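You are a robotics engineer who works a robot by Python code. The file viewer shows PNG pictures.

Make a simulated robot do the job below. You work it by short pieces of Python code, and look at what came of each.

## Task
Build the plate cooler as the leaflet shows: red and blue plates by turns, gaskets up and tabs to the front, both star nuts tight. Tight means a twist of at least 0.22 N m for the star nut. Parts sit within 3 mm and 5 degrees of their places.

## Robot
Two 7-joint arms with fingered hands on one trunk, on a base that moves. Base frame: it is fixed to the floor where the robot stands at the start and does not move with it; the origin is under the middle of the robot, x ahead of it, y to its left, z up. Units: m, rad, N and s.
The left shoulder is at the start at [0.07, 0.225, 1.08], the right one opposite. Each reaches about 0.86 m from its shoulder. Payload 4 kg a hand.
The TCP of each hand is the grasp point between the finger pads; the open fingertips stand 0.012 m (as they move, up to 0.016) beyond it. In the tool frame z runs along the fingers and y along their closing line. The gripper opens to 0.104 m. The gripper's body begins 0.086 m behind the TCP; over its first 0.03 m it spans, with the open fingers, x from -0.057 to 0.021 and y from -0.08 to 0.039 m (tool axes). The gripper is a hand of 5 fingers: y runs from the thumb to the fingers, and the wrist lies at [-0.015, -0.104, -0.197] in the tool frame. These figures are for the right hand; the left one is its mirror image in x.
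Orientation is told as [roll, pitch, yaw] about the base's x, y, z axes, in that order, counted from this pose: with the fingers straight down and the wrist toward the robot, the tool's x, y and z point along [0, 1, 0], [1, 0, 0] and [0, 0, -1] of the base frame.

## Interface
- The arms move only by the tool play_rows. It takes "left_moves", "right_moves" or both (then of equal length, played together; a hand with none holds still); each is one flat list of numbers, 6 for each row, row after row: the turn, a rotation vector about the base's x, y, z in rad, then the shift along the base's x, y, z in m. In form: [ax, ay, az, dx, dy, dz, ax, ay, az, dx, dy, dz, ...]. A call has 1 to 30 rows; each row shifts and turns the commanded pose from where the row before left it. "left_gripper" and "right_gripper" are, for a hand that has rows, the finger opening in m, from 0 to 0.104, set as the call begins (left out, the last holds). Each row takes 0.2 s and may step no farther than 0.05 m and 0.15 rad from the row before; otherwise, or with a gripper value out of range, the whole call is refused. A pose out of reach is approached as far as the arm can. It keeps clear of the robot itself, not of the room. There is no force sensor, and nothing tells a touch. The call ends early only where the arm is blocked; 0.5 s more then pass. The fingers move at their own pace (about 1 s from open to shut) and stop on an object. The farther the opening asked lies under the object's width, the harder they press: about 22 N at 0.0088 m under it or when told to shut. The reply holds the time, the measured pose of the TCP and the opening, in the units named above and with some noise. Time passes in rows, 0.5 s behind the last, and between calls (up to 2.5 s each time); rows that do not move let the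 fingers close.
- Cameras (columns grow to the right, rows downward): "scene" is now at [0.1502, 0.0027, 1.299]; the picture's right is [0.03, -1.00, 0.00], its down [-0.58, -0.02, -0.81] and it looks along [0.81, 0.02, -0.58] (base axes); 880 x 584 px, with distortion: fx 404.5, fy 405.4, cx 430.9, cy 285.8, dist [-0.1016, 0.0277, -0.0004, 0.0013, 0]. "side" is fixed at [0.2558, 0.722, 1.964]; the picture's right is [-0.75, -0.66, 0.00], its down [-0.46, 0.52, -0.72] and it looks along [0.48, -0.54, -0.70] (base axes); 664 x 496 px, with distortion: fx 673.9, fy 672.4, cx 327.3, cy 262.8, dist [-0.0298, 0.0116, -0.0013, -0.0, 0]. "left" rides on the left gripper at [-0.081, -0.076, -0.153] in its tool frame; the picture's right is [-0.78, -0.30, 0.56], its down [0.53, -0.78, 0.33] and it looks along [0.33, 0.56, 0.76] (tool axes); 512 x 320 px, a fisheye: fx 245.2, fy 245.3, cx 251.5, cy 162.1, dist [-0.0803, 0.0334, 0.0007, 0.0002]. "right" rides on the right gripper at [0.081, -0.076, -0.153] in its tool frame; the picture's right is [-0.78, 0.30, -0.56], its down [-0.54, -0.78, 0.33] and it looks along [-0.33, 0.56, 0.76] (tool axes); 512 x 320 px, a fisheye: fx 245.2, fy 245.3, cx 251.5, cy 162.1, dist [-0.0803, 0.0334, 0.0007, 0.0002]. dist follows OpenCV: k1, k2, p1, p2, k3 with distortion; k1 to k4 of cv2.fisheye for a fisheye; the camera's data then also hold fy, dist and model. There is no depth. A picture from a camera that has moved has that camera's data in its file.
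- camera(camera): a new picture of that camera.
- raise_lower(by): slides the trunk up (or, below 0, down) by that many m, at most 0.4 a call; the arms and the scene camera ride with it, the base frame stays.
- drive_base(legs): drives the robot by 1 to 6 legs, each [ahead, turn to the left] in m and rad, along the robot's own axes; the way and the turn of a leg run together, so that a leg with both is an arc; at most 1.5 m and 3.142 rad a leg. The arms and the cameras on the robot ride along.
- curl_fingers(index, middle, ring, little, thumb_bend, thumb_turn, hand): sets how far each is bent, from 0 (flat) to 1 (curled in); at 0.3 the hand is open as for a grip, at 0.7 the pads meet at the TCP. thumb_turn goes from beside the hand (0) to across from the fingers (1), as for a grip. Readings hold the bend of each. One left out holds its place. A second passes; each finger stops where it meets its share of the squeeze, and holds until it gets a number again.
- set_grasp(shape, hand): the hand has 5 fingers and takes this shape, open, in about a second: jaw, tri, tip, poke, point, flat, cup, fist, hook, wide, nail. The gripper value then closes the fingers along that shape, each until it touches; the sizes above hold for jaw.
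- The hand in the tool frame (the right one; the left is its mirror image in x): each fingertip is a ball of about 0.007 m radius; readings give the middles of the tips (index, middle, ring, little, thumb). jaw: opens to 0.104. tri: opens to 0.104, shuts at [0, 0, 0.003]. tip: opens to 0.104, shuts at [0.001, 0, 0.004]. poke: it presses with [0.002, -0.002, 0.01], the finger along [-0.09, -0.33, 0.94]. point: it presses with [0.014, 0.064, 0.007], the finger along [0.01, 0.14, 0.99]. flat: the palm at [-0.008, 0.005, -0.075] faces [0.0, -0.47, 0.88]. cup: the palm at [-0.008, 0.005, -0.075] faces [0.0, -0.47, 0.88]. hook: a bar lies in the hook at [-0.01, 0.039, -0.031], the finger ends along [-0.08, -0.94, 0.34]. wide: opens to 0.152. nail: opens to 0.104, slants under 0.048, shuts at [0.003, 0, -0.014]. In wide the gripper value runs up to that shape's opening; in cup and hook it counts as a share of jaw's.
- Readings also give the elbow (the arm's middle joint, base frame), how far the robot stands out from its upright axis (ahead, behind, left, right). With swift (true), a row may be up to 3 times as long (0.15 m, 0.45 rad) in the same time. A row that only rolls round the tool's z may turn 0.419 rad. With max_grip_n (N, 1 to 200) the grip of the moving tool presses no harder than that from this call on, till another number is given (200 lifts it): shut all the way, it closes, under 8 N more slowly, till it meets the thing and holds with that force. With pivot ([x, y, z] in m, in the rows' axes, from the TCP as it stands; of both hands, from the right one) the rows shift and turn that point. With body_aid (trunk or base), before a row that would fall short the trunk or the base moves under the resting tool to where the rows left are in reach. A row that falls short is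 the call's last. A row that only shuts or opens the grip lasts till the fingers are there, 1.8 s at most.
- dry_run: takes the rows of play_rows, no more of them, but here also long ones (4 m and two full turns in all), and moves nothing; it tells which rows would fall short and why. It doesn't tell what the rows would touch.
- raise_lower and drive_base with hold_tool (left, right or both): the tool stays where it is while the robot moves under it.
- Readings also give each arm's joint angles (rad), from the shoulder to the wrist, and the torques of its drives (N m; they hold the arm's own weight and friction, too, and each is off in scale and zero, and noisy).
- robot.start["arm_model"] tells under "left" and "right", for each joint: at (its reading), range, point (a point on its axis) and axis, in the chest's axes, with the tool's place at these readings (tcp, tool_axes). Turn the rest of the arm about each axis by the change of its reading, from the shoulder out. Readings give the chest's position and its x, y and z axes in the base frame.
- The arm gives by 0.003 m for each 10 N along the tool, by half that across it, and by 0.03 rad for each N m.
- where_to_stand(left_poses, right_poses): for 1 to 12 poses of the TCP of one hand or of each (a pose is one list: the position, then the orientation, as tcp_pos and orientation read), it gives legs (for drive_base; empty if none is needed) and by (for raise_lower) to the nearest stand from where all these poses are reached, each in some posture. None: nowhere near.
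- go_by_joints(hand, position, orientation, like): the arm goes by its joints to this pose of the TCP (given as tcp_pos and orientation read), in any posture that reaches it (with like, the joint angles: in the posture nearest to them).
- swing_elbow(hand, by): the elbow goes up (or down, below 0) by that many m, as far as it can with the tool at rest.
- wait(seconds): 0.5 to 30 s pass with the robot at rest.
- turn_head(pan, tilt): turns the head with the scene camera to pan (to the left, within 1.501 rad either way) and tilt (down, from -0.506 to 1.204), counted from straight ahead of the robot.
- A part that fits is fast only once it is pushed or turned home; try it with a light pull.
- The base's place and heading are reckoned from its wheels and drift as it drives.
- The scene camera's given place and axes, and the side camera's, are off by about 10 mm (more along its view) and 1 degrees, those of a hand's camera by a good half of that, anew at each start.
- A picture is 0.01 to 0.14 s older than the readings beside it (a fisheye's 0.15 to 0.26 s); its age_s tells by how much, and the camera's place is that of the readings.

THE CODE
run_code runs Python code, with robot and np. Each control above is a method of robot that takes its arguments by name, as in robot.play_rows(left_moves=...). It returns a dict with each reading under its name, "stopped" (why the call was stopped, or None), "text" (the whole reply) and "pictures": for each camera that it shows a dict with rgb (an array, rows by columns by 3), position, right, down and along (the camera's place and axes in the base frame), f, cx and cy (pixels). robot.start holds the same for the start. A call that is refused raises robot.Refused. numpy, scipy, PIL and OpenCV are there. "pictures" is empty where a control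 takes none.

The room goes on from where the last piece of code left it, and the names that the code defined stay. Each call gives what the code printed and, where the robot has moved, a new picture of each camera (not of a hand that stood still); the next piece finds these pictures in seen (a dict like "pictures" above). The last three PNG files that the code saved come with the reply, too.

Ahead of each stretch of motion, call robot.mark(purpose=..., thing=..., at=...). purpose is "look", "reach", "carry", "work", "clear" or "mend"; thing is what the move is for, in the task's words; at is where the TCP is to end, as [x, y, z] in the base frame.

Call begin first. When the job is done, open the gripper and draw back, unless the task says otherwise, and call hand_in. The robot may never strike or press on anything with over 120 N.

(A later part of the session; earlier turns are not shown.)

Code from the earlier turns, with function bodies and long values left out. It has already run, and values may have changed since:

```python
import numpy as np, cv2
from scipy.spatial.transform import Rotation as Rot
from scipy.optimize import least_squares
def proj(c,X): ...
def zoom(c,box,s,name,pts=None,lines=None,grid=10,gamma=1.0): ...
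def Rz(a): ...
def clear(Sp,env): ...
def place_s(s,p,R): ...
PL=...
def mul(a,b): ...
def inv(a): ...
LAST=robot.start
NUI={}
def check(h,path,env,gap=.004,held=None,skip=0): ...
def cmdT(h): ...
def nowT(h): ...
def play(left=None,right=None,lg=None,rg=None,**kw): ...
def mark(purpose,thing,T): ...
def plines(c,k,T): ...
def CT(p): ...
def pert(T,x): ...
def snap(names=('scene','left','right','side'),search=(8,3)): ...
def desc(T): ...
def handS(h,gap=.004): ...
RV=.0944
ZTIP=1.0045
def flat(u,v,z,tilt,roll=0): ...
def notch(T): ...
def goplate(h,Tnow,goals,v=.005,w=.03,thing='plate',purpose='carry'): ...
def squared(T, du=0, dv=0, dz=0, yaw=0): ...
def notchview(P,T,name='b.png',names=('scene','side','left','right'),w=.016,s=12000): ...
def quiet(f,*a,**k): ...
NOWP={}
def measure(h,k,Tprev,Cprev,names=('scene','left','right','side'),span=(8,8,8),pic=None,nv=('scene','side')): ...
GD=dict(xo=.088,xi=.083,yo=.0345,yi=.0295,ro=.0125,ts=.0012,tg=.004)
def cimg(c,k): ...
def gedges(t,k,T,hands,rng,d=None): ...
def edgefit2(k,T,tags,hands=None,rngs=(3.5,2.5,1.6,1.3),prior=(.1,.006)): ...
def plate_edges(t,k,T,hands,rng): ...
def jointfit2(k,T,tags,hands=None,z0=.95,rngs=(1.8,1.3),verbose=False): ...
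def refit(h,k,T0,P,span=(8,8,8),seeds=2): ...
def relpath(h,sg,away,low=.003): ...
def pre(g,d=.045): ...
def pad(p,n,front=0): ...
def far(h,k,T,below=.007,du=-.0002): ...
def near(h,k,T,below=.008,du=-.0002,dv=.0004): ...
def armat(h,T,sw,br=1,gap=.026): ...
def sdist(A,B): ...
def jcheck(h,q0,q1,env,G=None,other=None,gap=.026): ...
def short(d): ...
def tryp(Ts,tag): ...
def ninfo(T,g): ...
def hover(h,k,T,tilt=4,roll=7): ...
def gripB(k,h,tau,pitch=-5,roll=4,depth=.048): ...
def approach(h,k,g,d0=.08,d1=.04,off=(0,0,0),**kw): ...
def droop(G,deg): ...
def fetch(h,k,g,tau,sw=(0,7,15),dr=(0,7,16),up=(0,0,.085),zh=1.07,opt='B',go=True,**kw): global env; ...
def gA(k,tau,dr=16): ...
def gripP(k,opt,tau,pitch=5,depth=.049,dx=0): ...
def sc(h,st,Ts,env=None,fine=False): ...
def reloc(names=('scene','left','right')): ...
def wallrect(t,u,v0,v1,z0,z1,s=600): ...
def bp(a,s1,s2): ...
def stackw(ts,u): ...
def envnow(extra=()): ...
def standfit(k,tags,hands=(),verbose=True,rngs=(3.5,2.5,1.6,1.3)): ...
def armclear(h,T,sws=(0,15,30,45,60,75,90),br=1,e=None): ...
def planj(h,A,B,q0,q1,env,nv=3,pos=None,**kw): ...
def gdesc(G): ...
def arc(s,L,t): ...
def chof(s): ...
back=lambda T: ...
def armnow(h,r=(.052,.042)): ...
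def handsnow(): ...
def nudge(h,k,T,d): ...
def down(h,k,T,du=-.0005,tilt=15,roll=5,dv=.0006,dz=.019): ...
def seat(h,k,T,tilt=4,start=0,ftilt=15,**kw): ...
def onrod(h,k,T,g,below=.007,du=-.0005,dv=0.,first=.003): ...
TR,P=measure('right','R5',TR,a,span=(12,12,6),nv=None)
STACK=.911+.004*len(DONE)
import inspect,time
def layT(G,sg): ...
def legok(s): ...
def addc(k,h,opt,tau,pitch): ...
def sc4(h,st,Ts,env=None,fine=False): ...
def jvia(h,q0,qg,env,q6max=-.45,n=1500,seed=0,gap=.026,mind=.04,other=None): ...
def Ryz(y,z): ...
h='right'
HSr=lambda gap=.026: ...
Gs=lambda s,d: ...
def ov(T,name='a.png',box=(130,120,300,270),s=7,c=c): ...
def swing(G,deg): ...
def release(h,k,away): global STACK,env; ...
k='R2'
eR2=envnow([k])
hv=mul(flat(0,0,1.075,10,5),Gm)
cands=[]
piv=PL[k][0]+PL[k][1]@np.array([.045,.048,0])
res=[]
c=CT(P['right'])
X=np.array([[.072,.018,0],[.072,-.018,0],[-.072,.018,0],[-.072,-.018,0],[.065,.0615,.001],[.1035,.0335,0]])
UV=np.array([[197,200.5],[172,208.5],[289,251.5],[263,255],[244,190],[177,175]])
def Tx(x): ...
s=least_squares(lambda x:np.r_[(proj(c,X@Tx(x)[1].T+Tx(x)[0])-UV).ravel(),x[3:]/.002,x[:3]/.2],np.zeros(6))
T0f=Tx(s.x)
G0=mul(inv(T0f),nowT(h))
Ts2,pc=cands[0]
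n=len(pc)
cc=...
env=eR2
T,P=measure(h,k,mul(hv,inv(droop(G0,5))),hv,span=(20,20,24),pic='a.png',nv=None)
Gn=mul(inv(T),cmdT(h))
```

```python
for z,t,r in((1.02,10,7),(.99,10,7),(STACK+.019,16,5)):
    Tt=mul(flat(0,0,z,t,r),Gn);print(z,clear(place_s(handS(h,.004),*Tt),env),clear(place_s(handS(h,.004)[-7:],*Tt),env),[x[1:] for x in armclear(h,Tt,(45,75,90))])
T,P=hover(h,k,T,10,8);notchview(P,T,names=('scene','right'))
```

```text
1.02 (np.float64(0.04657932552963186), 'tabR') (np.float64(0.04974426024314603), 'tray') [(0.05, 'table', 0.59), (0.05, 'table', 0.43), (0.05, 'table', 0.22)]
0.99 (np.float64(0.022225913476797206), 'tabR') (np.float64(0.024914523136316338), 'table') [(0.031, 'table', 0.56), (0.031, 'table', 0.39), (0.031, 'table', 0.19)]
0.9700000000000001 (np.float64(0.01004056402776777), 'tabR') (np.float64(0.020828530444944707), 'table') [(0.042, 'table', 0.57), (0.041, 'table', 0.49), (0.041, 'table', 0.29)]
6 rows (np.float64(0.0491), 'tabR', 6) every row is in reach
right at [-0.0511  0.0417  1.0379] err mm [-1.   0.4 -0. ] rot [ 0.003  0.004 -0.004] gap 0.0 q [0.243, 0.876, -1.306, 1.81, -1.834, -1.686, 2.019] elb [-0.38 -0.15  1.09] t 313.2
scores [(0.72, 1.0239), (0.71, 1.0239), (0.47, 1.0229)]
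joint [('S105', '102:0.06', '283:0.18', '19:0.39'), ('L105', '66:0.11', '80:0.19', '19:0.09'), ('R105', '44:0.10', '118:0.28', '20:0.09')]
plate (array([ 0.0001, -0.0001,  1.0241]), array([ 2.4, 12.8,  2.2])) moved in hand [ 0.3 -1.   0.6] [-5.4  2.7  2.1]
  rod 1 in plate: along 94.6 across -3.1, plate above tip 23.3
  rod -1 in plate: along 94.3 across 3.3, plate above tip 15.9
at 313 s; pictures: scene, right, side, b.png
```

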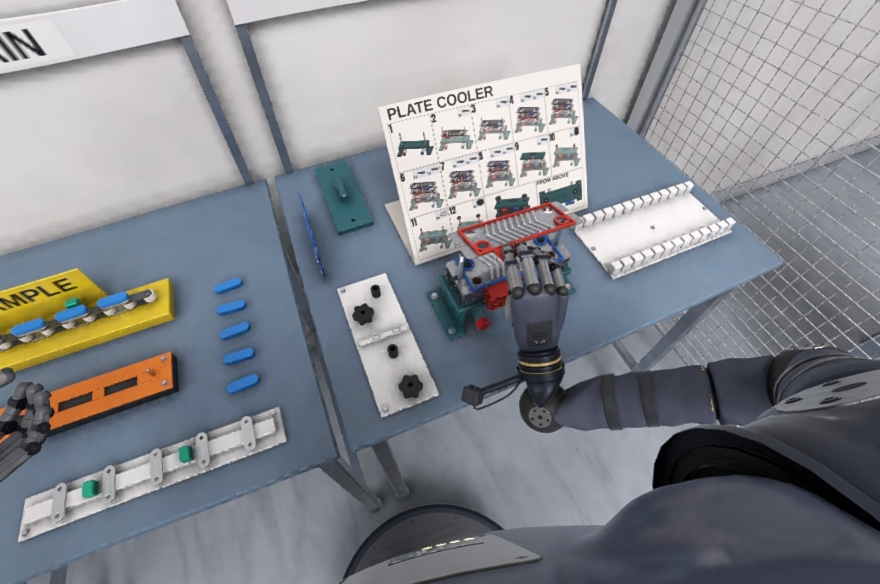

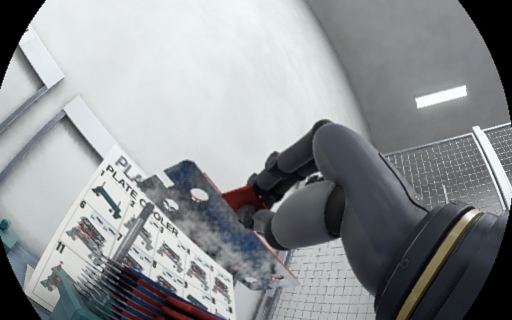

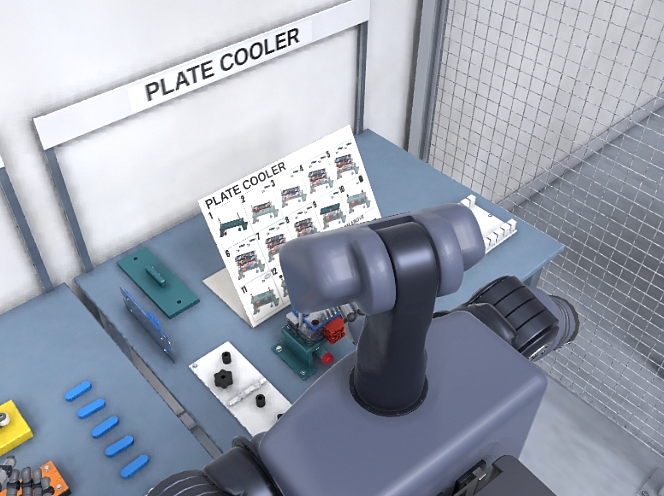

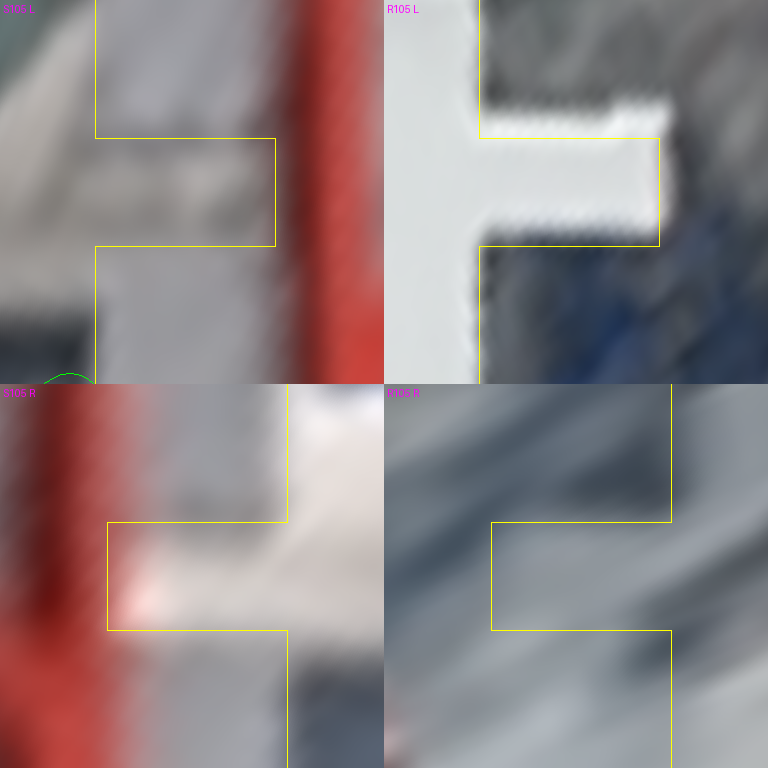

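```python
z=ZTIP+.0045+RV*np.tan(np.radians(4));gg=squared(flat(0,0,z,12,4),-.0004,.0005)
a=goplate(h,T,[gg],v=.005,w=.025,thing='red plate');T,P=measure(h,k,T,a,span=(6,6,6),pic='a.png');print(LAST['right_fingertips'])
```

```text
3 rows (np.float64(0.0404), 'tray', 3) every row is in reach
right at [-0.0497  0.0442  1.03  ] err mm [-0.2  1.   0.2] rot [-0.     0.005  0.003] gap 0.0 q [0.239, 0.831, -1.299, 1.768, -1.834, -1.714, 2.018] elb [-0.38 -0.14  1.08] t 314.0
scores [(0.67, 1.0148), (0.66, 1.0148), (0.66, 1.0148)]
joint [('S106', '104:0.06', '283:0.11', '11:0.47'), ('L106', '66:0.13', '76:0.10', '15:0.14'), ('R106', '40:0.11', '117:0.16', '27:0.15')]
plate (array([-0.0007, -0.0016,  1.0152]), array([ 6.3,  9.1, -1. ])) moved in hand [-1.1 -2.6 -0.7] [ 2.2 -2.8 -1.8]
  rod 1 in plate: along 96.6 across 1.9, plate above tip 21.4
  rod -1 in plate: along 93.4 across -3.3, plate above tip 0.1
[[0.0047, 0.0072, 0.0032], [-0.0127, 0.0053, 0.003], [-0.0279, -0.0005, 0.0], [-0.0425, 0.0022, -0.0124], [-0.0004, -0.0076, 0.0022]]
at 314 s; pictures: scene, right, side, a.png, b.png
```

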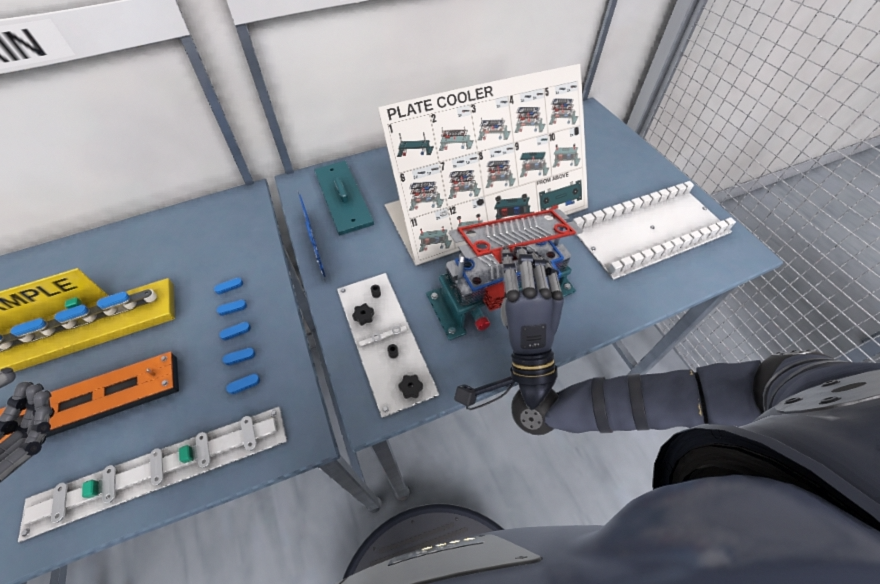

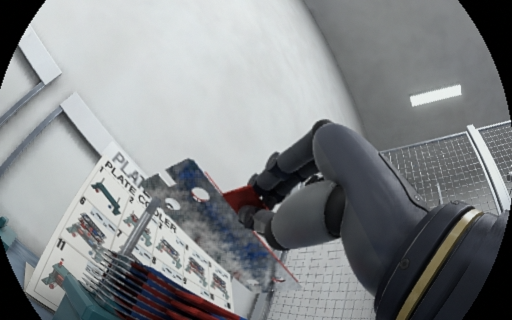

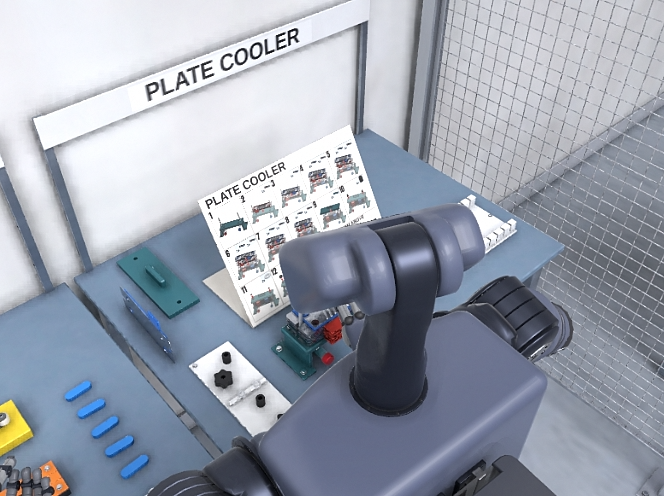

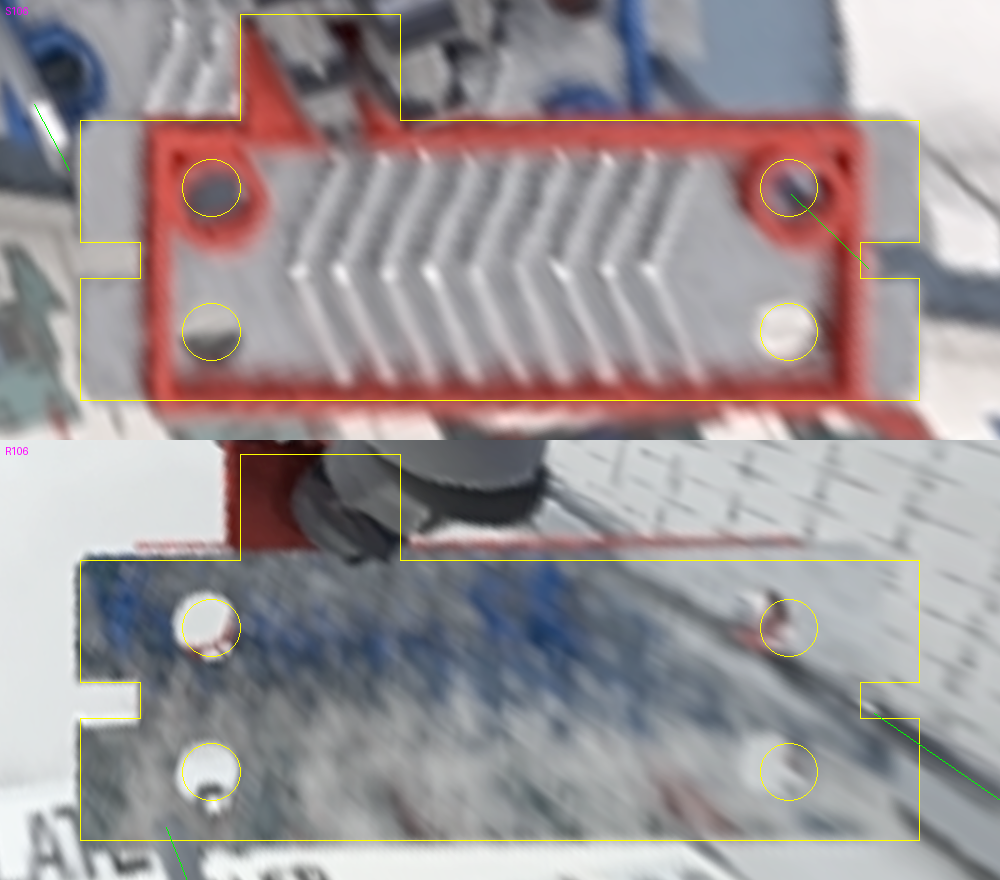

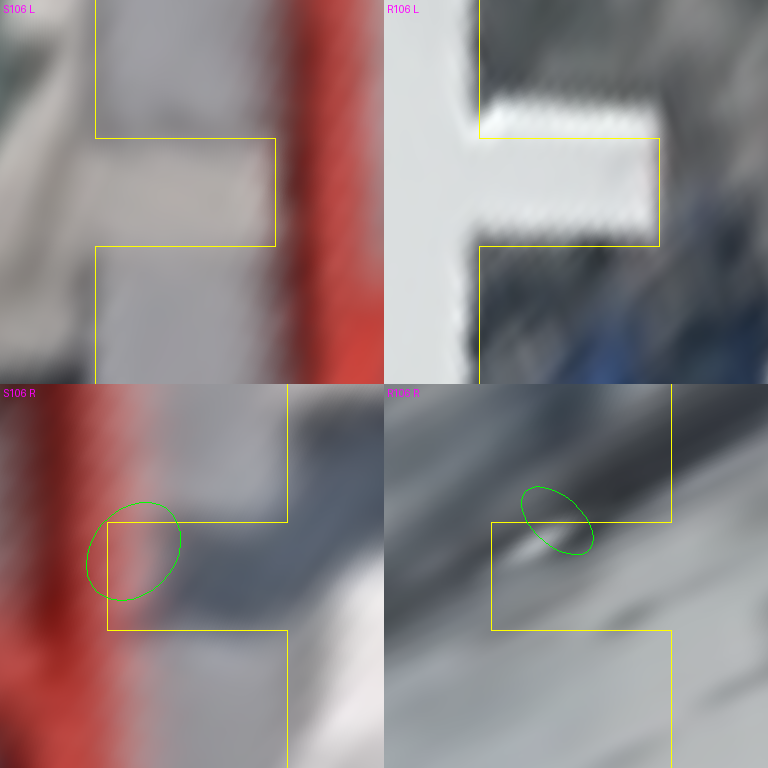

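```python
def holes(c,T,z):
    t=np.linspace(0,6.3,24);return [proj(c,(np.c_[x+.0072*np.cos(t),y+.0072*np.sin(t),np.full(24,z)])@T[1].T+T[0]) for x in(-.072,.072) for y in(-.018,.018)]
def rods(c): return [proj(c,[[-.0005,s*RV,z] for z in np.linspace(.96,ZTIP,5)]) for s in(1,-1)]
def ov3(P,T,name='a.png'):
    ims=[]
    for nm,s,w,hh,z in(('scene',10,75,45,.0015),('right',7,105,85,0.),('left',14,50,35,.0015)):
        c=CT(P[nm]);u=proj(c,T[0])[0].astype(int);ims.append(zoom(c,(u[0]-w,u[1]-hh,u[0]+w,u[1]+hh),s,None,lines=[plines(c,k,(T[0]+T[1][:,2]*z,T[1]))]+holes(c,T,z)+rods(c),gamma=.8))
    ims[0].save('a.png');ims[1].save('b.png');ims[2].save('c.png')
ov3(P,T);print({t:NUI.get(t) for t in P.values()})
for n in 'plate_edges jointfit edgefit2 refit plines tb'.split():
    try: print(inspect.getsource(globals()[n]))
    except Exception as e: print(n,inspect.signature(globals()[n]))
import glob;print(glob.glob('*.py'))
```

```text
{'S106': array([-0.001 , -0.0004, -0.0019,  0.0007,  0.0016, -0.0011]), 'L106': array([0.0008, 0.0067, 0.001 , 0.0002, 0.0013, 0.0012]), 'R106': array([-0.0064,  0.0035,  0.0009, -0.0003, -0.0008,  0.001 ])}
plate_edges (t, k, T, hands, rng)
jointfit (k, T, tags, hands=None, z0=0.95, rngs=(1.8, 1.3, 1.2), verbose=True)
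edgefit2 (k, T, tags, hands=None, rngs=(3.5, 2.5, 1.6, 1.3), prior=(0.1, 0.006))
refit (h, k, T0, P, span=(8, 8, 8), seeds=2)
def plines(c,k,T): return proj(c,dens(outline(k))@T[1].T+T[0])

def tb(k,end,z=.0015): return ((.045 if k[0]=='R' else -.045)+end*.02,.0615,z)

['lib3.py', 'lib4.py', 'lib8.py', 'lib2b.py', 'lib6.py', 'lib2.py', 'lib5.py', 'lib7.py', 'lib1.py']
at 314 s; pictures: a.png, b.png, c.png
```

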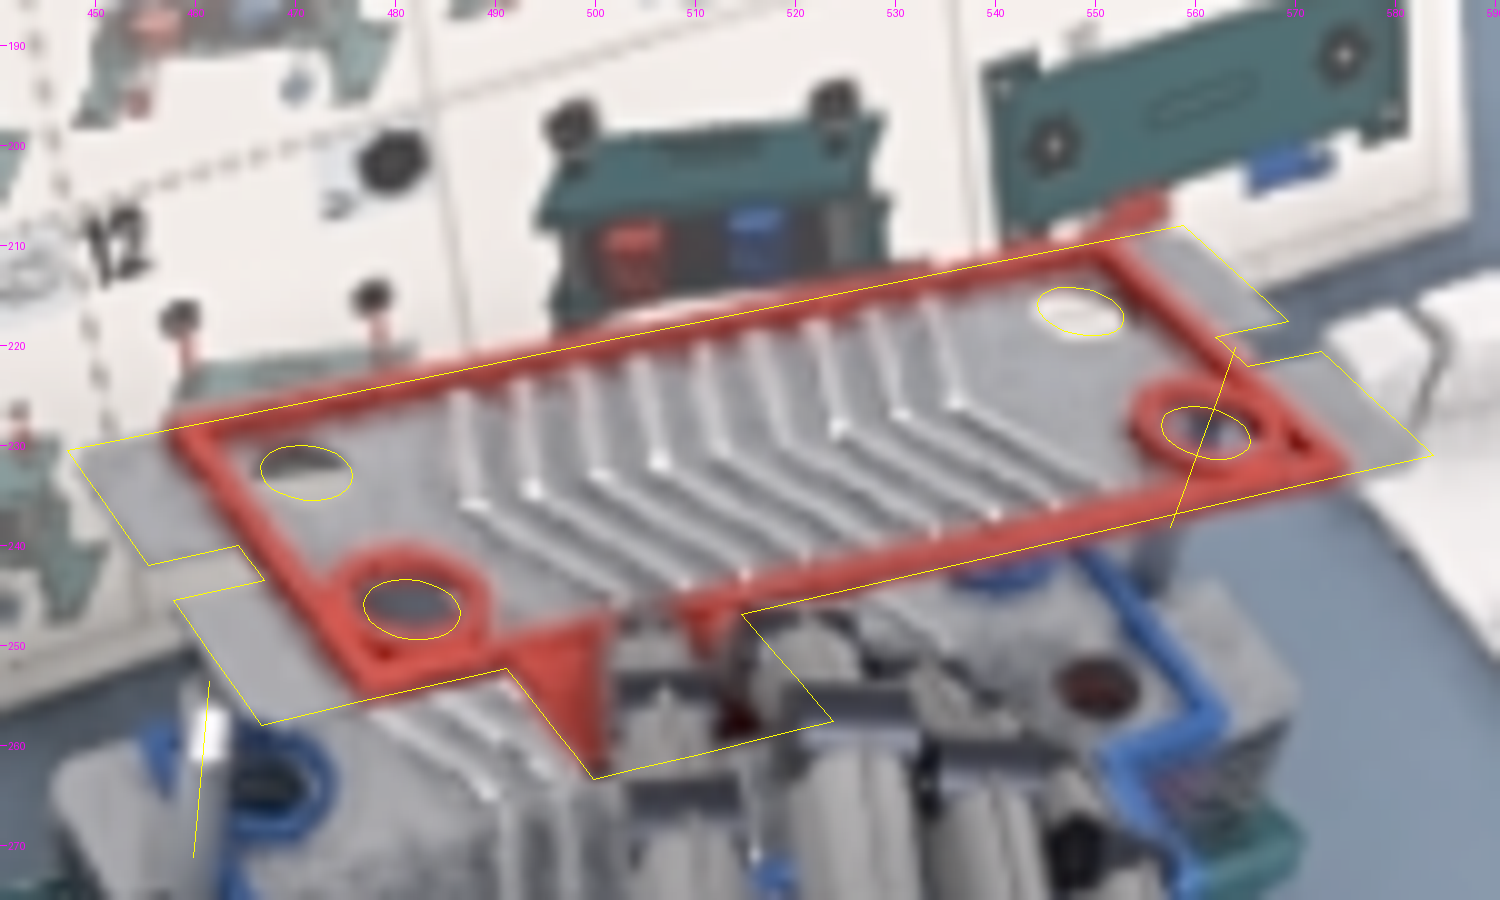

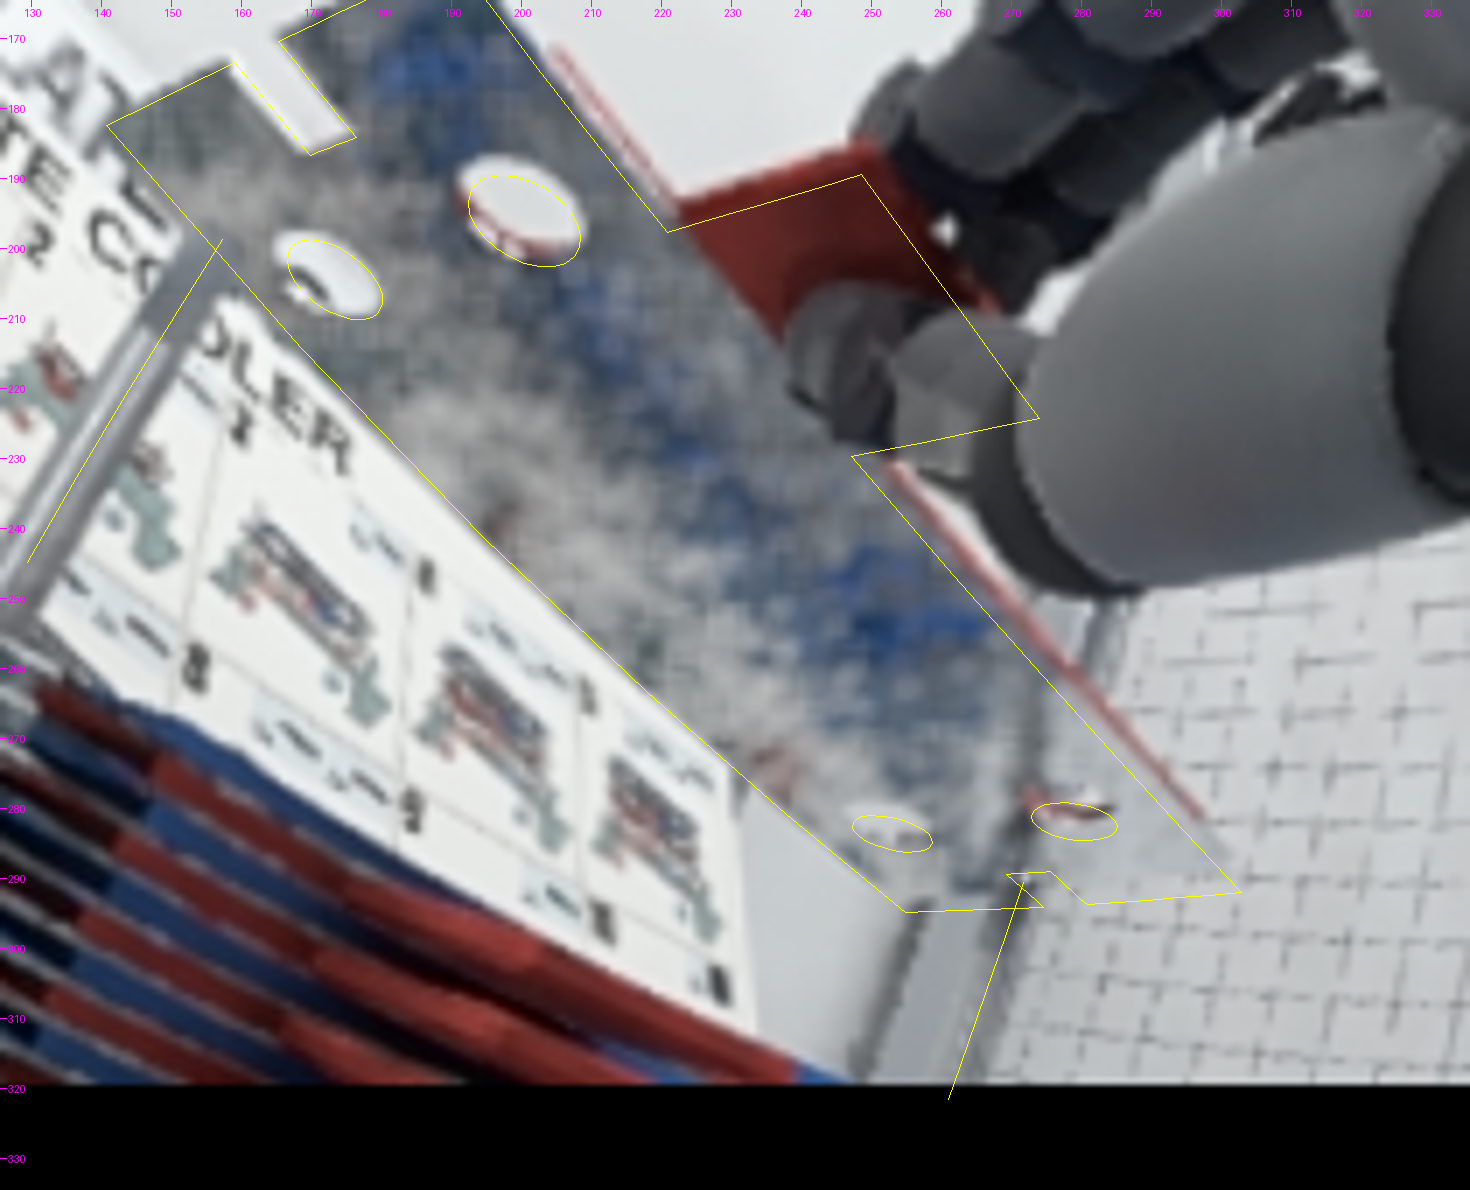

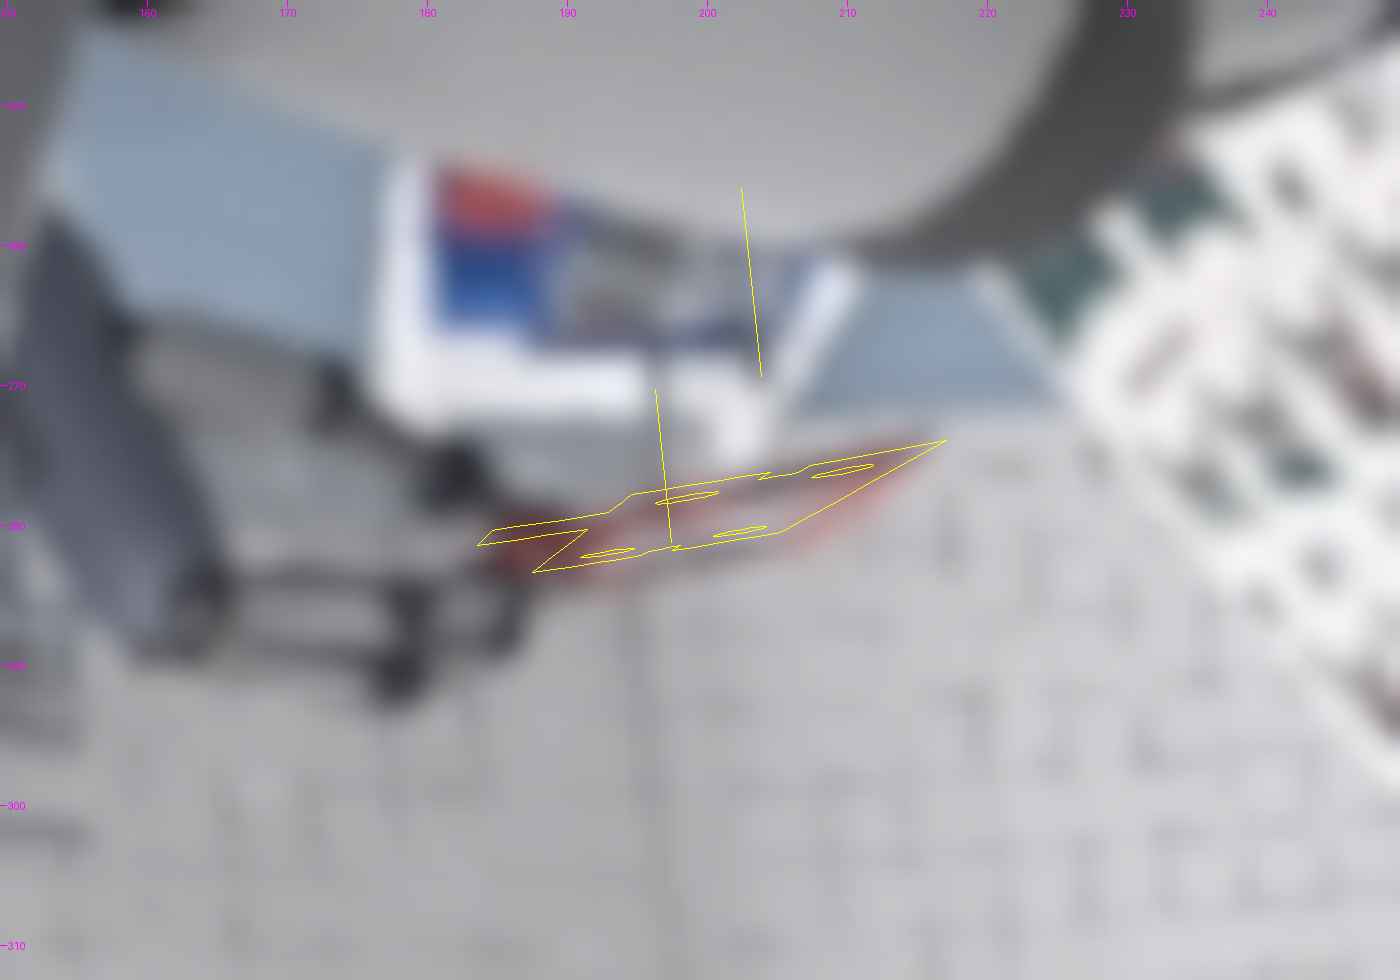

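```python
P=quiet(snap,('scene','left','right'));print({t:NUI.get(t) for t in P.values()})
def ptfit(T0,obs):
    def Tx(x): return pert(T0,x)
    s=least_squares(lambda x:np.concatenate([(proj(c,X@Tx(x)[1].T+Tx(x)[0])-UV).ravel() for c,X,UV in obs]),np.zeros(6),x_scale=.01);print(s.fun.round(1));return Tx(s.x)
H=np.array([[.072,.018,0],[.072,-.018,0],[-.072,.018,0],[-.072,-.018,0]])
obs=[(CT(P['right']),np.r_[H,[[.065,.035,0]]],np.array([[200,193.7],[172.3,203.7],[277.5,280],[251.5,283],[222,193.7]])),(CT(P['scene']),H+[0,0,.001],np.array([[481.6,246.2],[471,232.5],[561,228.5],[548.5,216.7]]))]
T1=ptfit(T,obs);print(desc(T1));notch(T1)
T2,s=edgefit2(k,T1,[P['scene'],P['right']],hands=[HSr(.004)],rngs=(1.6,1.3,1.2));print(desc(T2),s);notch(T2);ov3(P,T2)
```

```text
{'S107': array([ 0.0007,  0.0004,  0.0003, -0.0002, -0.0002,  0.0004]), 'L107': array([ 0.0001,  0.001 ,  0.0006, -0.0004,  0.0011, -0.0007]), 'R107': array([-0.0063,  0.0005,  0.0024, -0.0004, -0.0013, -0.0001])}
[ 0.8 -0.1  0.4 -0.1  0.8  0.1  0.5  0.2 -0.6  0.6 -0.5 -0.6 -0.6  0.5 -0.7 -0.6 -1.   0.1]
(array([ 0.0003, -0.0014,  1.0159]), array([ 6.5, 12.3, -0.5]))
  rod 1 in plate: along 96.5 across 2.4, plate above tip 22.6
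  rod -1 in plate: along 93.6 across -1.8, plate above tip 0.6
(array([-0.0002, -0.0027,  1.0145]), array([ 6.1,  9.2, -1.2])) 0.6707903858740222
  rod 1 in plate: along 97.6 across 2.7, plate above tip 20.7
  rod -1 in plate: along 92.2 across -3.1, plate above tip -0.1
at 314 s; pictures: a.png, b.png, c.png
```

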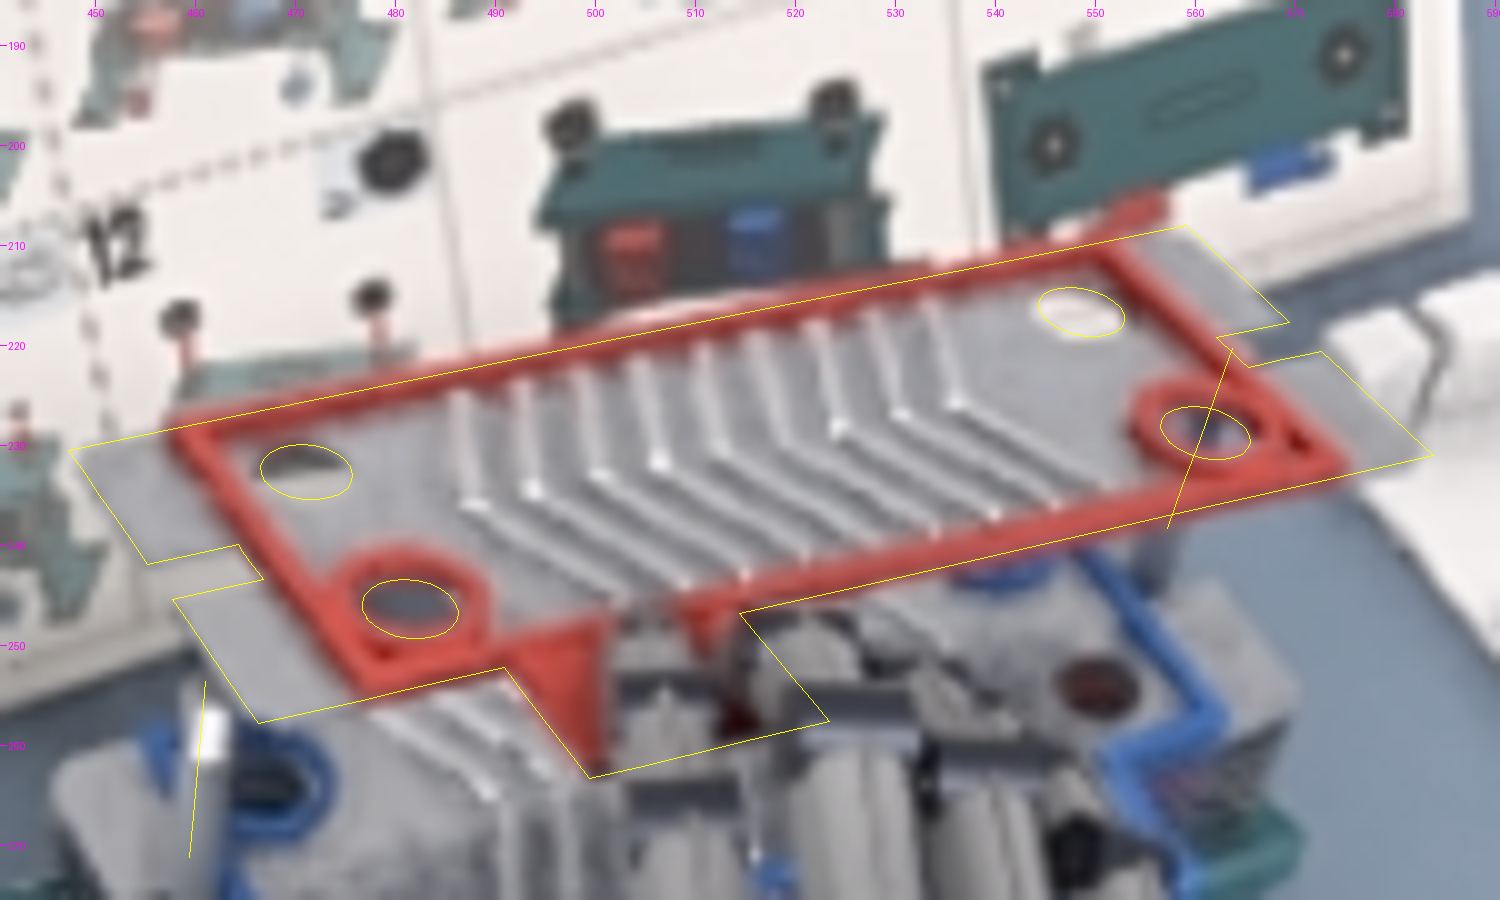

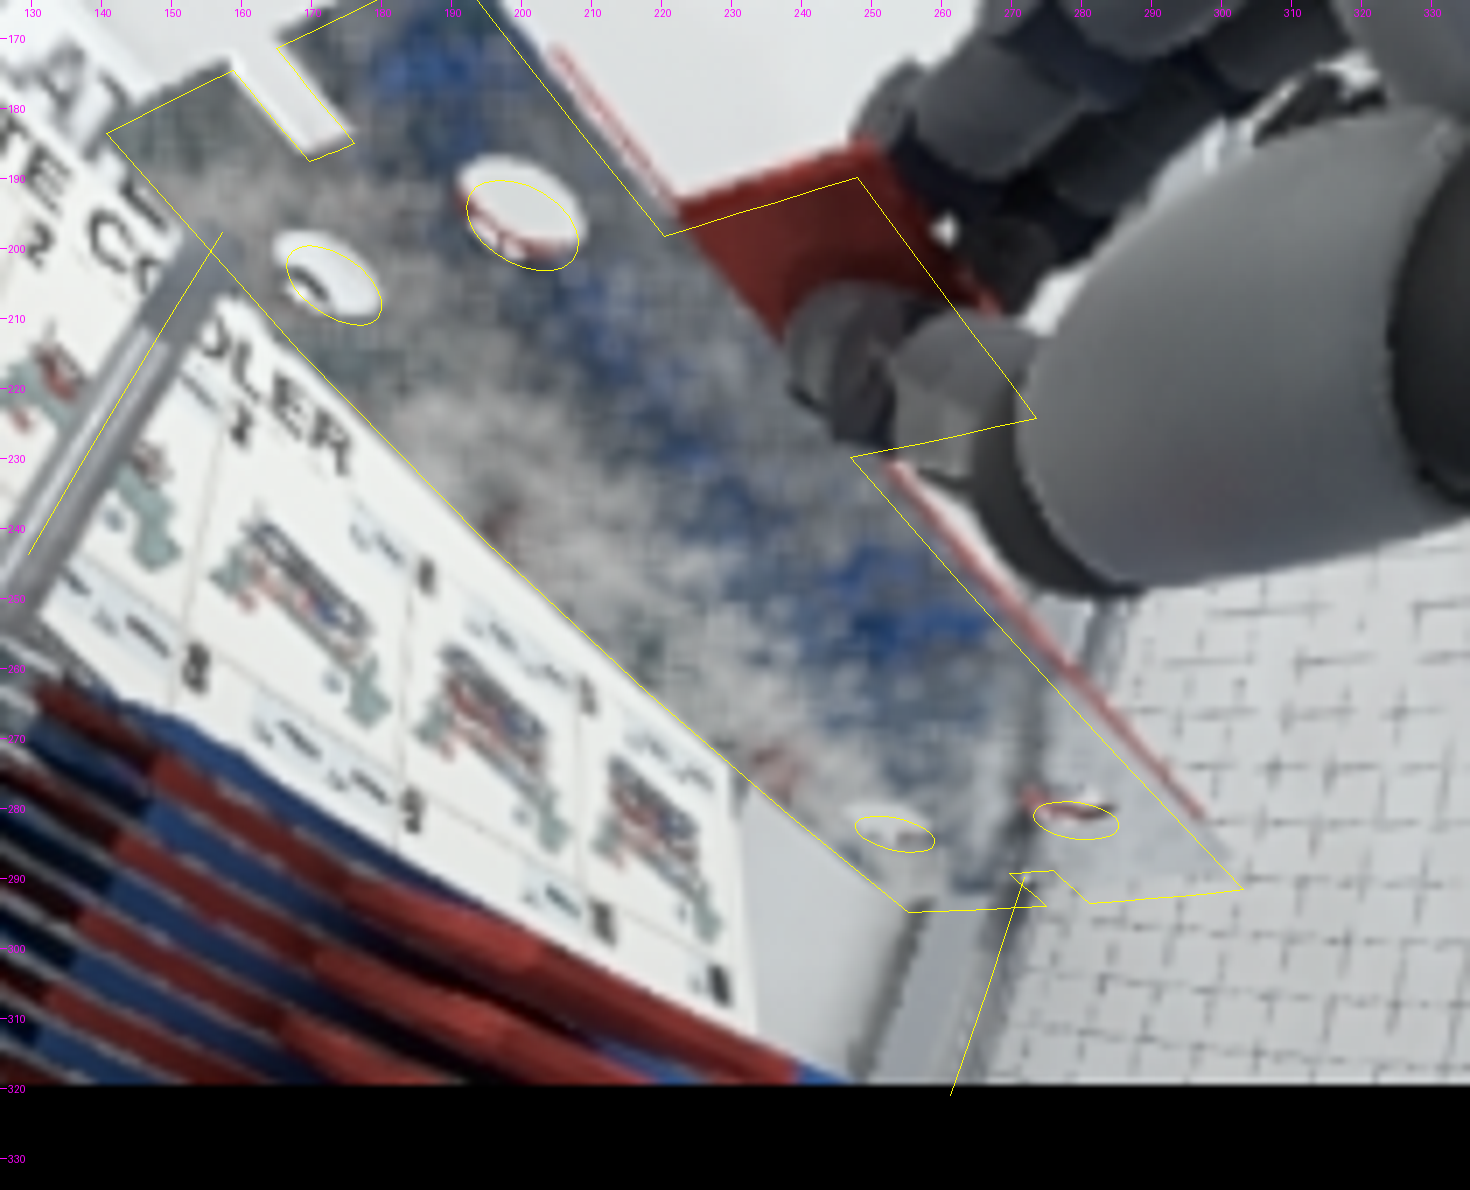

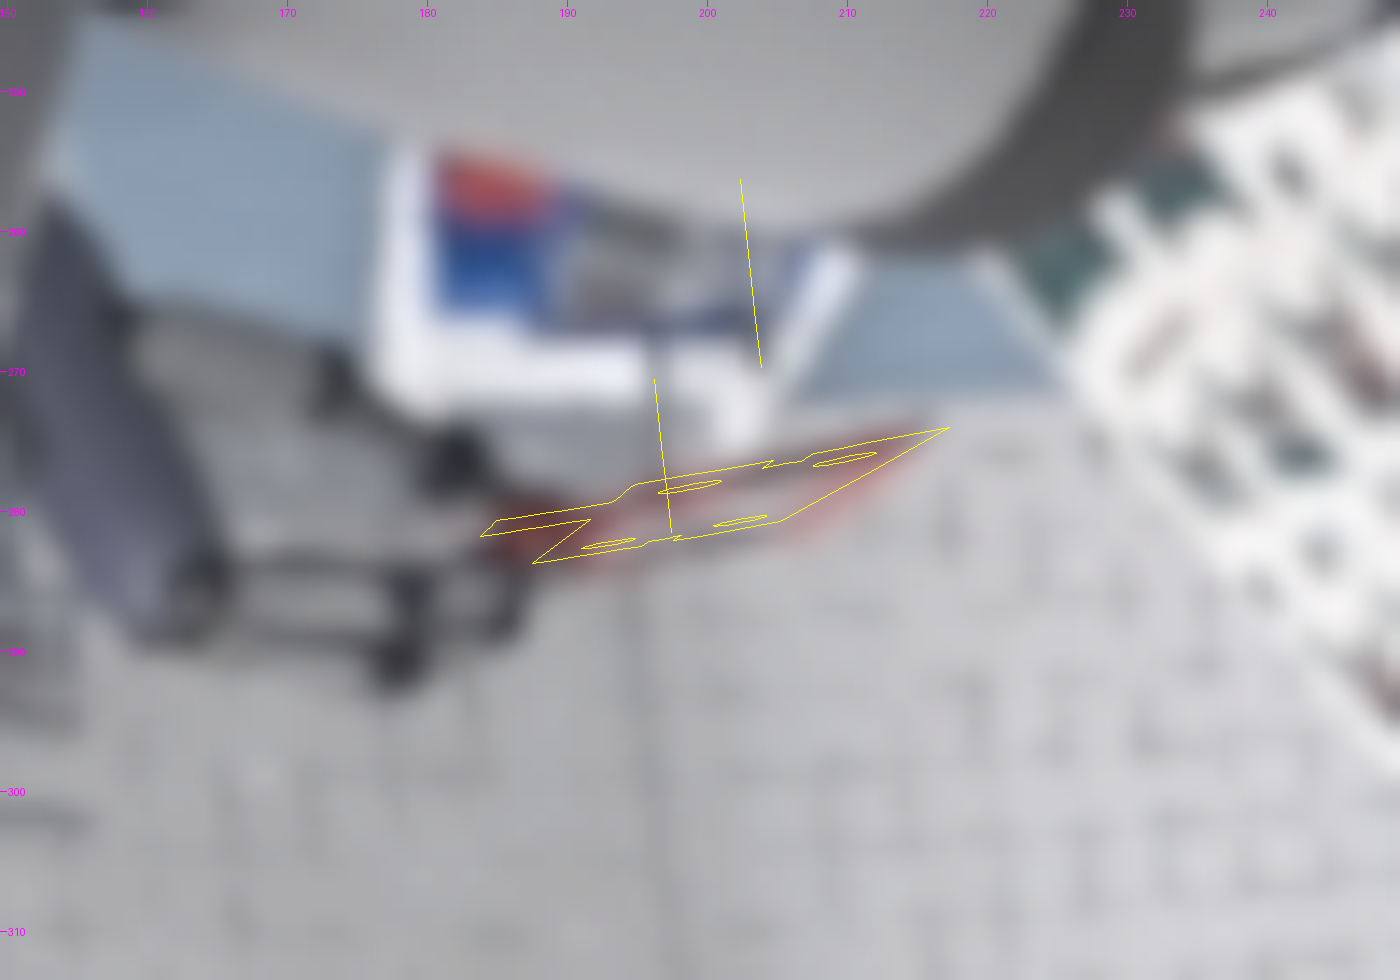

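```python
for nm in('scene','right'):
    Tq,s=edgefit2(k,T1,[P[nm]],hands=[HSr(.004)],rngs=(2.5,1.6,1.3,1.2),prior=(.2,.02));print(nm,desc(Tq),s);notch(Tq)
    if nm=='right': TR=Tq
    else: TS=Tq
c=CT(P['right']);zoom(c,(110,140,330,320),6,'b.png',lines=[plines(c,k,TR)]+holes(c,TR,0.),gamma=.8)
c=CT(P['scene']);zoom(c,(440,195,595,275),10,'a.png',lines=[plines(c,k,(TR[0]+TR[1][:,2]*.0015,TR[1]))]+holes(c,TR,0.0015),gamma=.8)
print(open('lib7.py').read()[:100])
import re
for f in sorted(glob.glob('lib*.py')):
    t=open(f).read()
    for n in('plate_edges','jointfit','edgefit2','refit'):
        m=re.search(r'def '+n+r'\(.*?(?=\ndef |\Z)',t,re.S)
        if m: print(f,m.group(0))
```

```text
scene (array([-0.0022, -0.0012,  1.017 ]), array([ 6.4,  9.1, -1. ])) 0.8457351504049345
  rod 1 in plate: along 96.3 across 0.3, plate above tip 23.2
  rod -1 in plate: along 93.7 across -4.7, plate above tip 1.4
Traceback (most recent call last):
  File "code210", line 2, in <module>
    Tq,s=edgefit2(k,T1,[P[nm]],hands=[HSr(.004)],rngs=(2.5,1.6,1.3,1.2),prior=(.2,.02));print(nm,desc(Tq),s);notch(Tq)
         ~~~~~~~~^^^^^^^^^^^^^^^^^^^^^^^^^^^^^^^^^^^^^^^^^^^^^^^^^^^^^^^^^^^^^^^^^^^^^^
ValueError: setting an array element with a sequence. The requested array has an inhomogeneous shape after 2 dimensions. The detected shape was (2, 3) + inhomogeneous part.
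at 314 s; pictures: none, as the robot has not moved
```

```python
import re
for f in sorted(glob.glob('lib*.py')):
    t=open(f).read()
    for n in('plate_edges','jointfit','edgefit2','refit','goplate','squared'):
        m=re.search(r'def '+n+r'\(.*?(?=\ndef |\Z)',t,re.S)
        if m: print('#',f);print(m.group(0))
```

```text
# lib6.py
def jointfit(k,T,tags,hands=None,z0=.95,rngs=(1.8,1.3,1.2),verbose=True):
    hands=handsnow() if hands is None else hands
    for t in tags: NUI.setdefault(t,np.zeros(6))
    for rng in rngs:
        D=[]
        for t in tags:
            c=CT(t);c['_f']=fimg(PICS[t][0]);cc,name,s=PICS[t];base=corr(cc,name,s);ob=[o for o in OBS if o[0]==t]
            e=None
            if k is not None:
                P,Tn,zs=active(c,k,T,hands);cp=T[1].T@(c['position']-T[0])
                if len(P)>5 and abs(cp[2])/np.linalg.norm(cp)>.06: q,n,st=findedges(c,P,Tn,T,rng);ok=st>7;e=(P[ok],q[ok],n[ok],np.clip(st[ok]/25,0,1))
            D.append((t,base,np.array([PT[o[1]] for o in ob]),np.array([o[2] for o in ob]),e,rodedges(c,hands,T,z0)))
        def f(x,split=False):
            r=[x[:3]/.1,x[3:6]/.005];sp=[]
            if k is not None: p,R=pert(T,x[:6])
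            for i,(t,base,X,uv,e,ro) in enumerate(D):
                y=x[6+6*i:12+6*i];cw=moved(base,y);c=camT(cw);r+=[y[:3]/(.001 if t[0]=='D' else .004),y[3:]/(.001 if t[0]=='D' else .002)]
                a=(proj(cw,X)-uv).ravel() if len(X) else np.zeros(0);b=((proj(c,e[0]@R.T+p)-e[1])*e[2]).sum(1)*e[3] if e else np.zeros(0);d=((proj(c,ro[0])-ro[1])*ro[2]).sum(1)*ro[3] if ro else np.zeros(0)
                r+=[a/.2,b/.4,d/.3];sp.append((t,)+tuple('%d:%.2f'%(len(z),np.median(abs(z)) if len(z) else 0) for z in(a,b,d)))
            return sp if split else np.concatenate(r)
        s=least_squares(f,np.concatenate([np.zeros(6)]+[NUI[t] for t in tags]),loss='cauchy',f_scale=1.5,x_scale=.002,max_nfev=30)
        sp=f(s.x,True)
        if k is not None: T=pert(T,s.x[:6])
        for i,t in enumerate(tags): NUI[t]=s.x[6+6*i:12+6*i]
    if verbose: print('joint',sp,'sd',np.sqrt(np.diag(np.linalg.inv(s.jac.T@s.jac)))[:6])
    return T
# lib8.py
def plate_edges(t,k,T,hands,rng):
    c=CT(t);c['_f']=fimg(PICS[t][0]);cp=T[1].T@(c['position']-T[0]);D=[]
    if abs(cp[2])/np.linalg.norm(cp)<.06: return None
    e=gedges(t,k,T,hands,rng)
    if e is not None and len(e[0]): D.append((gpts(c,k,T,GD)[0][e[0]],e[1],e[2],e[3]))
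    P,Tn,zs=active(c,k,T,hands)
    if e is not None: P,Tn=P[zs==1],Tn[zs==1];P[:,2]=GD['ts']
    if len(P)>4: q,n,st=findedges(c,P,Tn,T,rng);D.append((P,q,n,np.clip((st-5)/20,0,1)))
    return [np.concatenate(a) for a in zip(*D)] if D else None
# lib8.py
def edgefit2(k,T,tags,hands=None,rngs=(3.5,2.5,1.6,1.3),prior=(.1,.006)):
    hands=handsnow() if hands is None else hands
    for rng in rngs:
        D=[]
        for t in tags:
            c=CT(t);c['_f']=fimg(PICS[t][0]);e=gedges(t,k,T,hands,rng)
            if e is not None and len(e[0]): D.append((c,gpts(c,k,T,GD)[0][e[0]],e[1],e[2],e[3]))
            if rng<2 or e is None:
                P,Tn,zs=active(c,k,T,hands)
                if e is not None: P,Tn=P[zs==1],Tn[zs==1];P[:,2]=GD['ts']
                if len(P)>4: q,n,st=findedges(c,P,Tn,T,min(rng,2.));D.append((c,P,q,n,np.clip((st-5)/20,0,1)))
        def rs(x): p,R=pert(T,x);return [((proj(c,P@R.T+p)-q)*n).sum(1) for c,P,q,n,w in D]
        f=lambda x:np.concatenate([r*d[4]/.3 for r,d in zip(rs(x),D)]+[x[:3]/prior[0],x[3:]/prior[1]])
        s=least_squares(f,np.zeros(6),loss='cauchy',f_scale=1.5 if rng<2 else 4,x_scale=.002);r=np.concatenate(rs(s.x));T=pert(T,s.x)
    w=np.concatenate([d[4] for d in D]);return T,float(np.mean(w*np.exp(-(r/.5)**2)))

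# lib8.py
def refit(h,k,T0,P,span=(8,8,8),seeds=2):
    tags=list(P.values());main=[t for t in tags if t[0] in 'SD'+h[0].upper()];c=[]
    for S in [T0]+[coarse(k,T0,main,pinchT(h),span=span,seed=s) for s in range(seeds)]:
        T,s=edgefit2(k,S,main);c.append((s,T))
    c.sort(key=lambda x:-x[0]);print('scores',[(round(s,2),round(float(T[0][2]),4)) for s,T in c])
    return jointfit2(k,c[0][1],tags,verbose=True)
at 314 s; pictures: none, as the robot has not moved
```

```python
for nm in('scene','right'):
    Tq,s=edgefit2(k,T1,[P[nm]],rngs=(2.5,1.6,1.3,1.2),prior=(.2,.02));print(nm,desc(Tq),s);notch(Tq)
    if nm=='right': TR=Tq
    else: TS=Tq
Tq,s=edgefit2(k,TR,[P['scene'],P['right']],rngs=(1.6,1.3,1.2));print('both',desc(Tq),s);notch(Tq)
c=CT(P['right']);zoom(c,(110,140,330,320),6,'b.png',lines=[plines(c,k,TR)]+holes(c,TR,0.),gamma=.8)
c=CT(P['scene']);zoom(c,(440,195,595,275),10,'a.png',lines=[plines(c,k,(TR[0]+TR[1][:,2]*.0015,TR[1]))]+holes(c,TR,0.0015),gamma=.8)
```

```text
Traceback (most recent call last):
  File "code212", line 2, in <module>
    Tq,s=edgefit2(k,T1,[P[nm]],rngs=(2.5,1.6,1.3,1.2),prior=(.2,.02));print(nm,desc(Tq),s);notch(Tq)
         ~~~~~~~~^^^^^^^^^^^^^^^^^^^^^^^^^^^^^^^^^^^^^^^^^^^^^^^^^^^^
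ValueError: setting an array element with a sequence. The requested array has an inhomogeneous shape after 2 dimensions. The detected shape was (2, 3) + inhomogeneous part.
at 314 s; pictures: none, as the robot has not moved
```

```python
import types
mine='TS TR H T1 T2 X UV L A R PA PB PS TL G G0 Gm Gn Gs Gq R3 ST2 ST3 STS SCO CAND M21 TH2 Tn Tq Tt Tx Tg TL2 PR2 PB3 HSr T0 T0f Tf eA eB3 eR2 cS best res old piv obs holes rods ov swing layT addc legok'.split()
def names(co):
    s=set(co.co_names)
    for c_ in co.co_consts:
        if isinstance(c_,types.CodeType): s|=names(c_)
    return s
for n,f in list(globals().items()):
    if isinstance(f,types.FunctionType) and f.__globals__ is globals():
        u=names(f.__code__)&set(mine)
        if u: print(n,u)
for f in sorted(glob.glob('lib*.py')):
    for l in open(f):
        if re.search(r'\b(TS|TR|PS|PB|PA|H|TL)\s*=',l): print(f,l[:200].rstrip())
print(GD)
```

```text
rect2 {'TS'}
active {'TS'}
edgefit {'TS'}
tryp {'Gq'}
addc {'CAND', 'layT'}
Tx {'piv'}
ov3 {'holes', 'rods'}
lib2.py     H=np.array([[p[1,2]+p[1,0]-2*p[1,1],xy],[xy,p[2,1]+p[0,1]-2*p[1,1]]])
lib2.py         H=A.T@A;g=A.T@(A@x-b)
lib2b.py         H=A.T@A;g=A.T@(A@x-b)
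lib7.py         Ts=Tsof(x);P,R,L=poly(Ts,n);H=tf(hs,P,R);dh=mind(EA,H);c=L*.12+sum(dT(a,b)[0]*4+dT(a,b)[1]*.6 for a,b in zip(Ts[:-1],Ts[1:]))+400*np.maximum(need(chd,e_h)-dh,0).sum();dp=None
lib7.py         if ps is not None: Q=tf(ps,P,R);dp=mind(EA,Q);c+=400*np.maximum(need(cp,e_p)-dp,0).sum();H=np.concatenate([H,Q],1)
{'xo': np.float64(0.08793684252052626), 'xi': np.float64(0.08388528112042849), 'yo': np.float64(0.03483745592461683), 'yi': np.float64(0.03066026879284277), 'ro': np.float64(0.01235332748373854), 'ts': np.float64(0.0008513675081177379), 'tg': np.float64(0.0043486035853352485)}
at 314 s; pictures: none, as the robot has not moved
```

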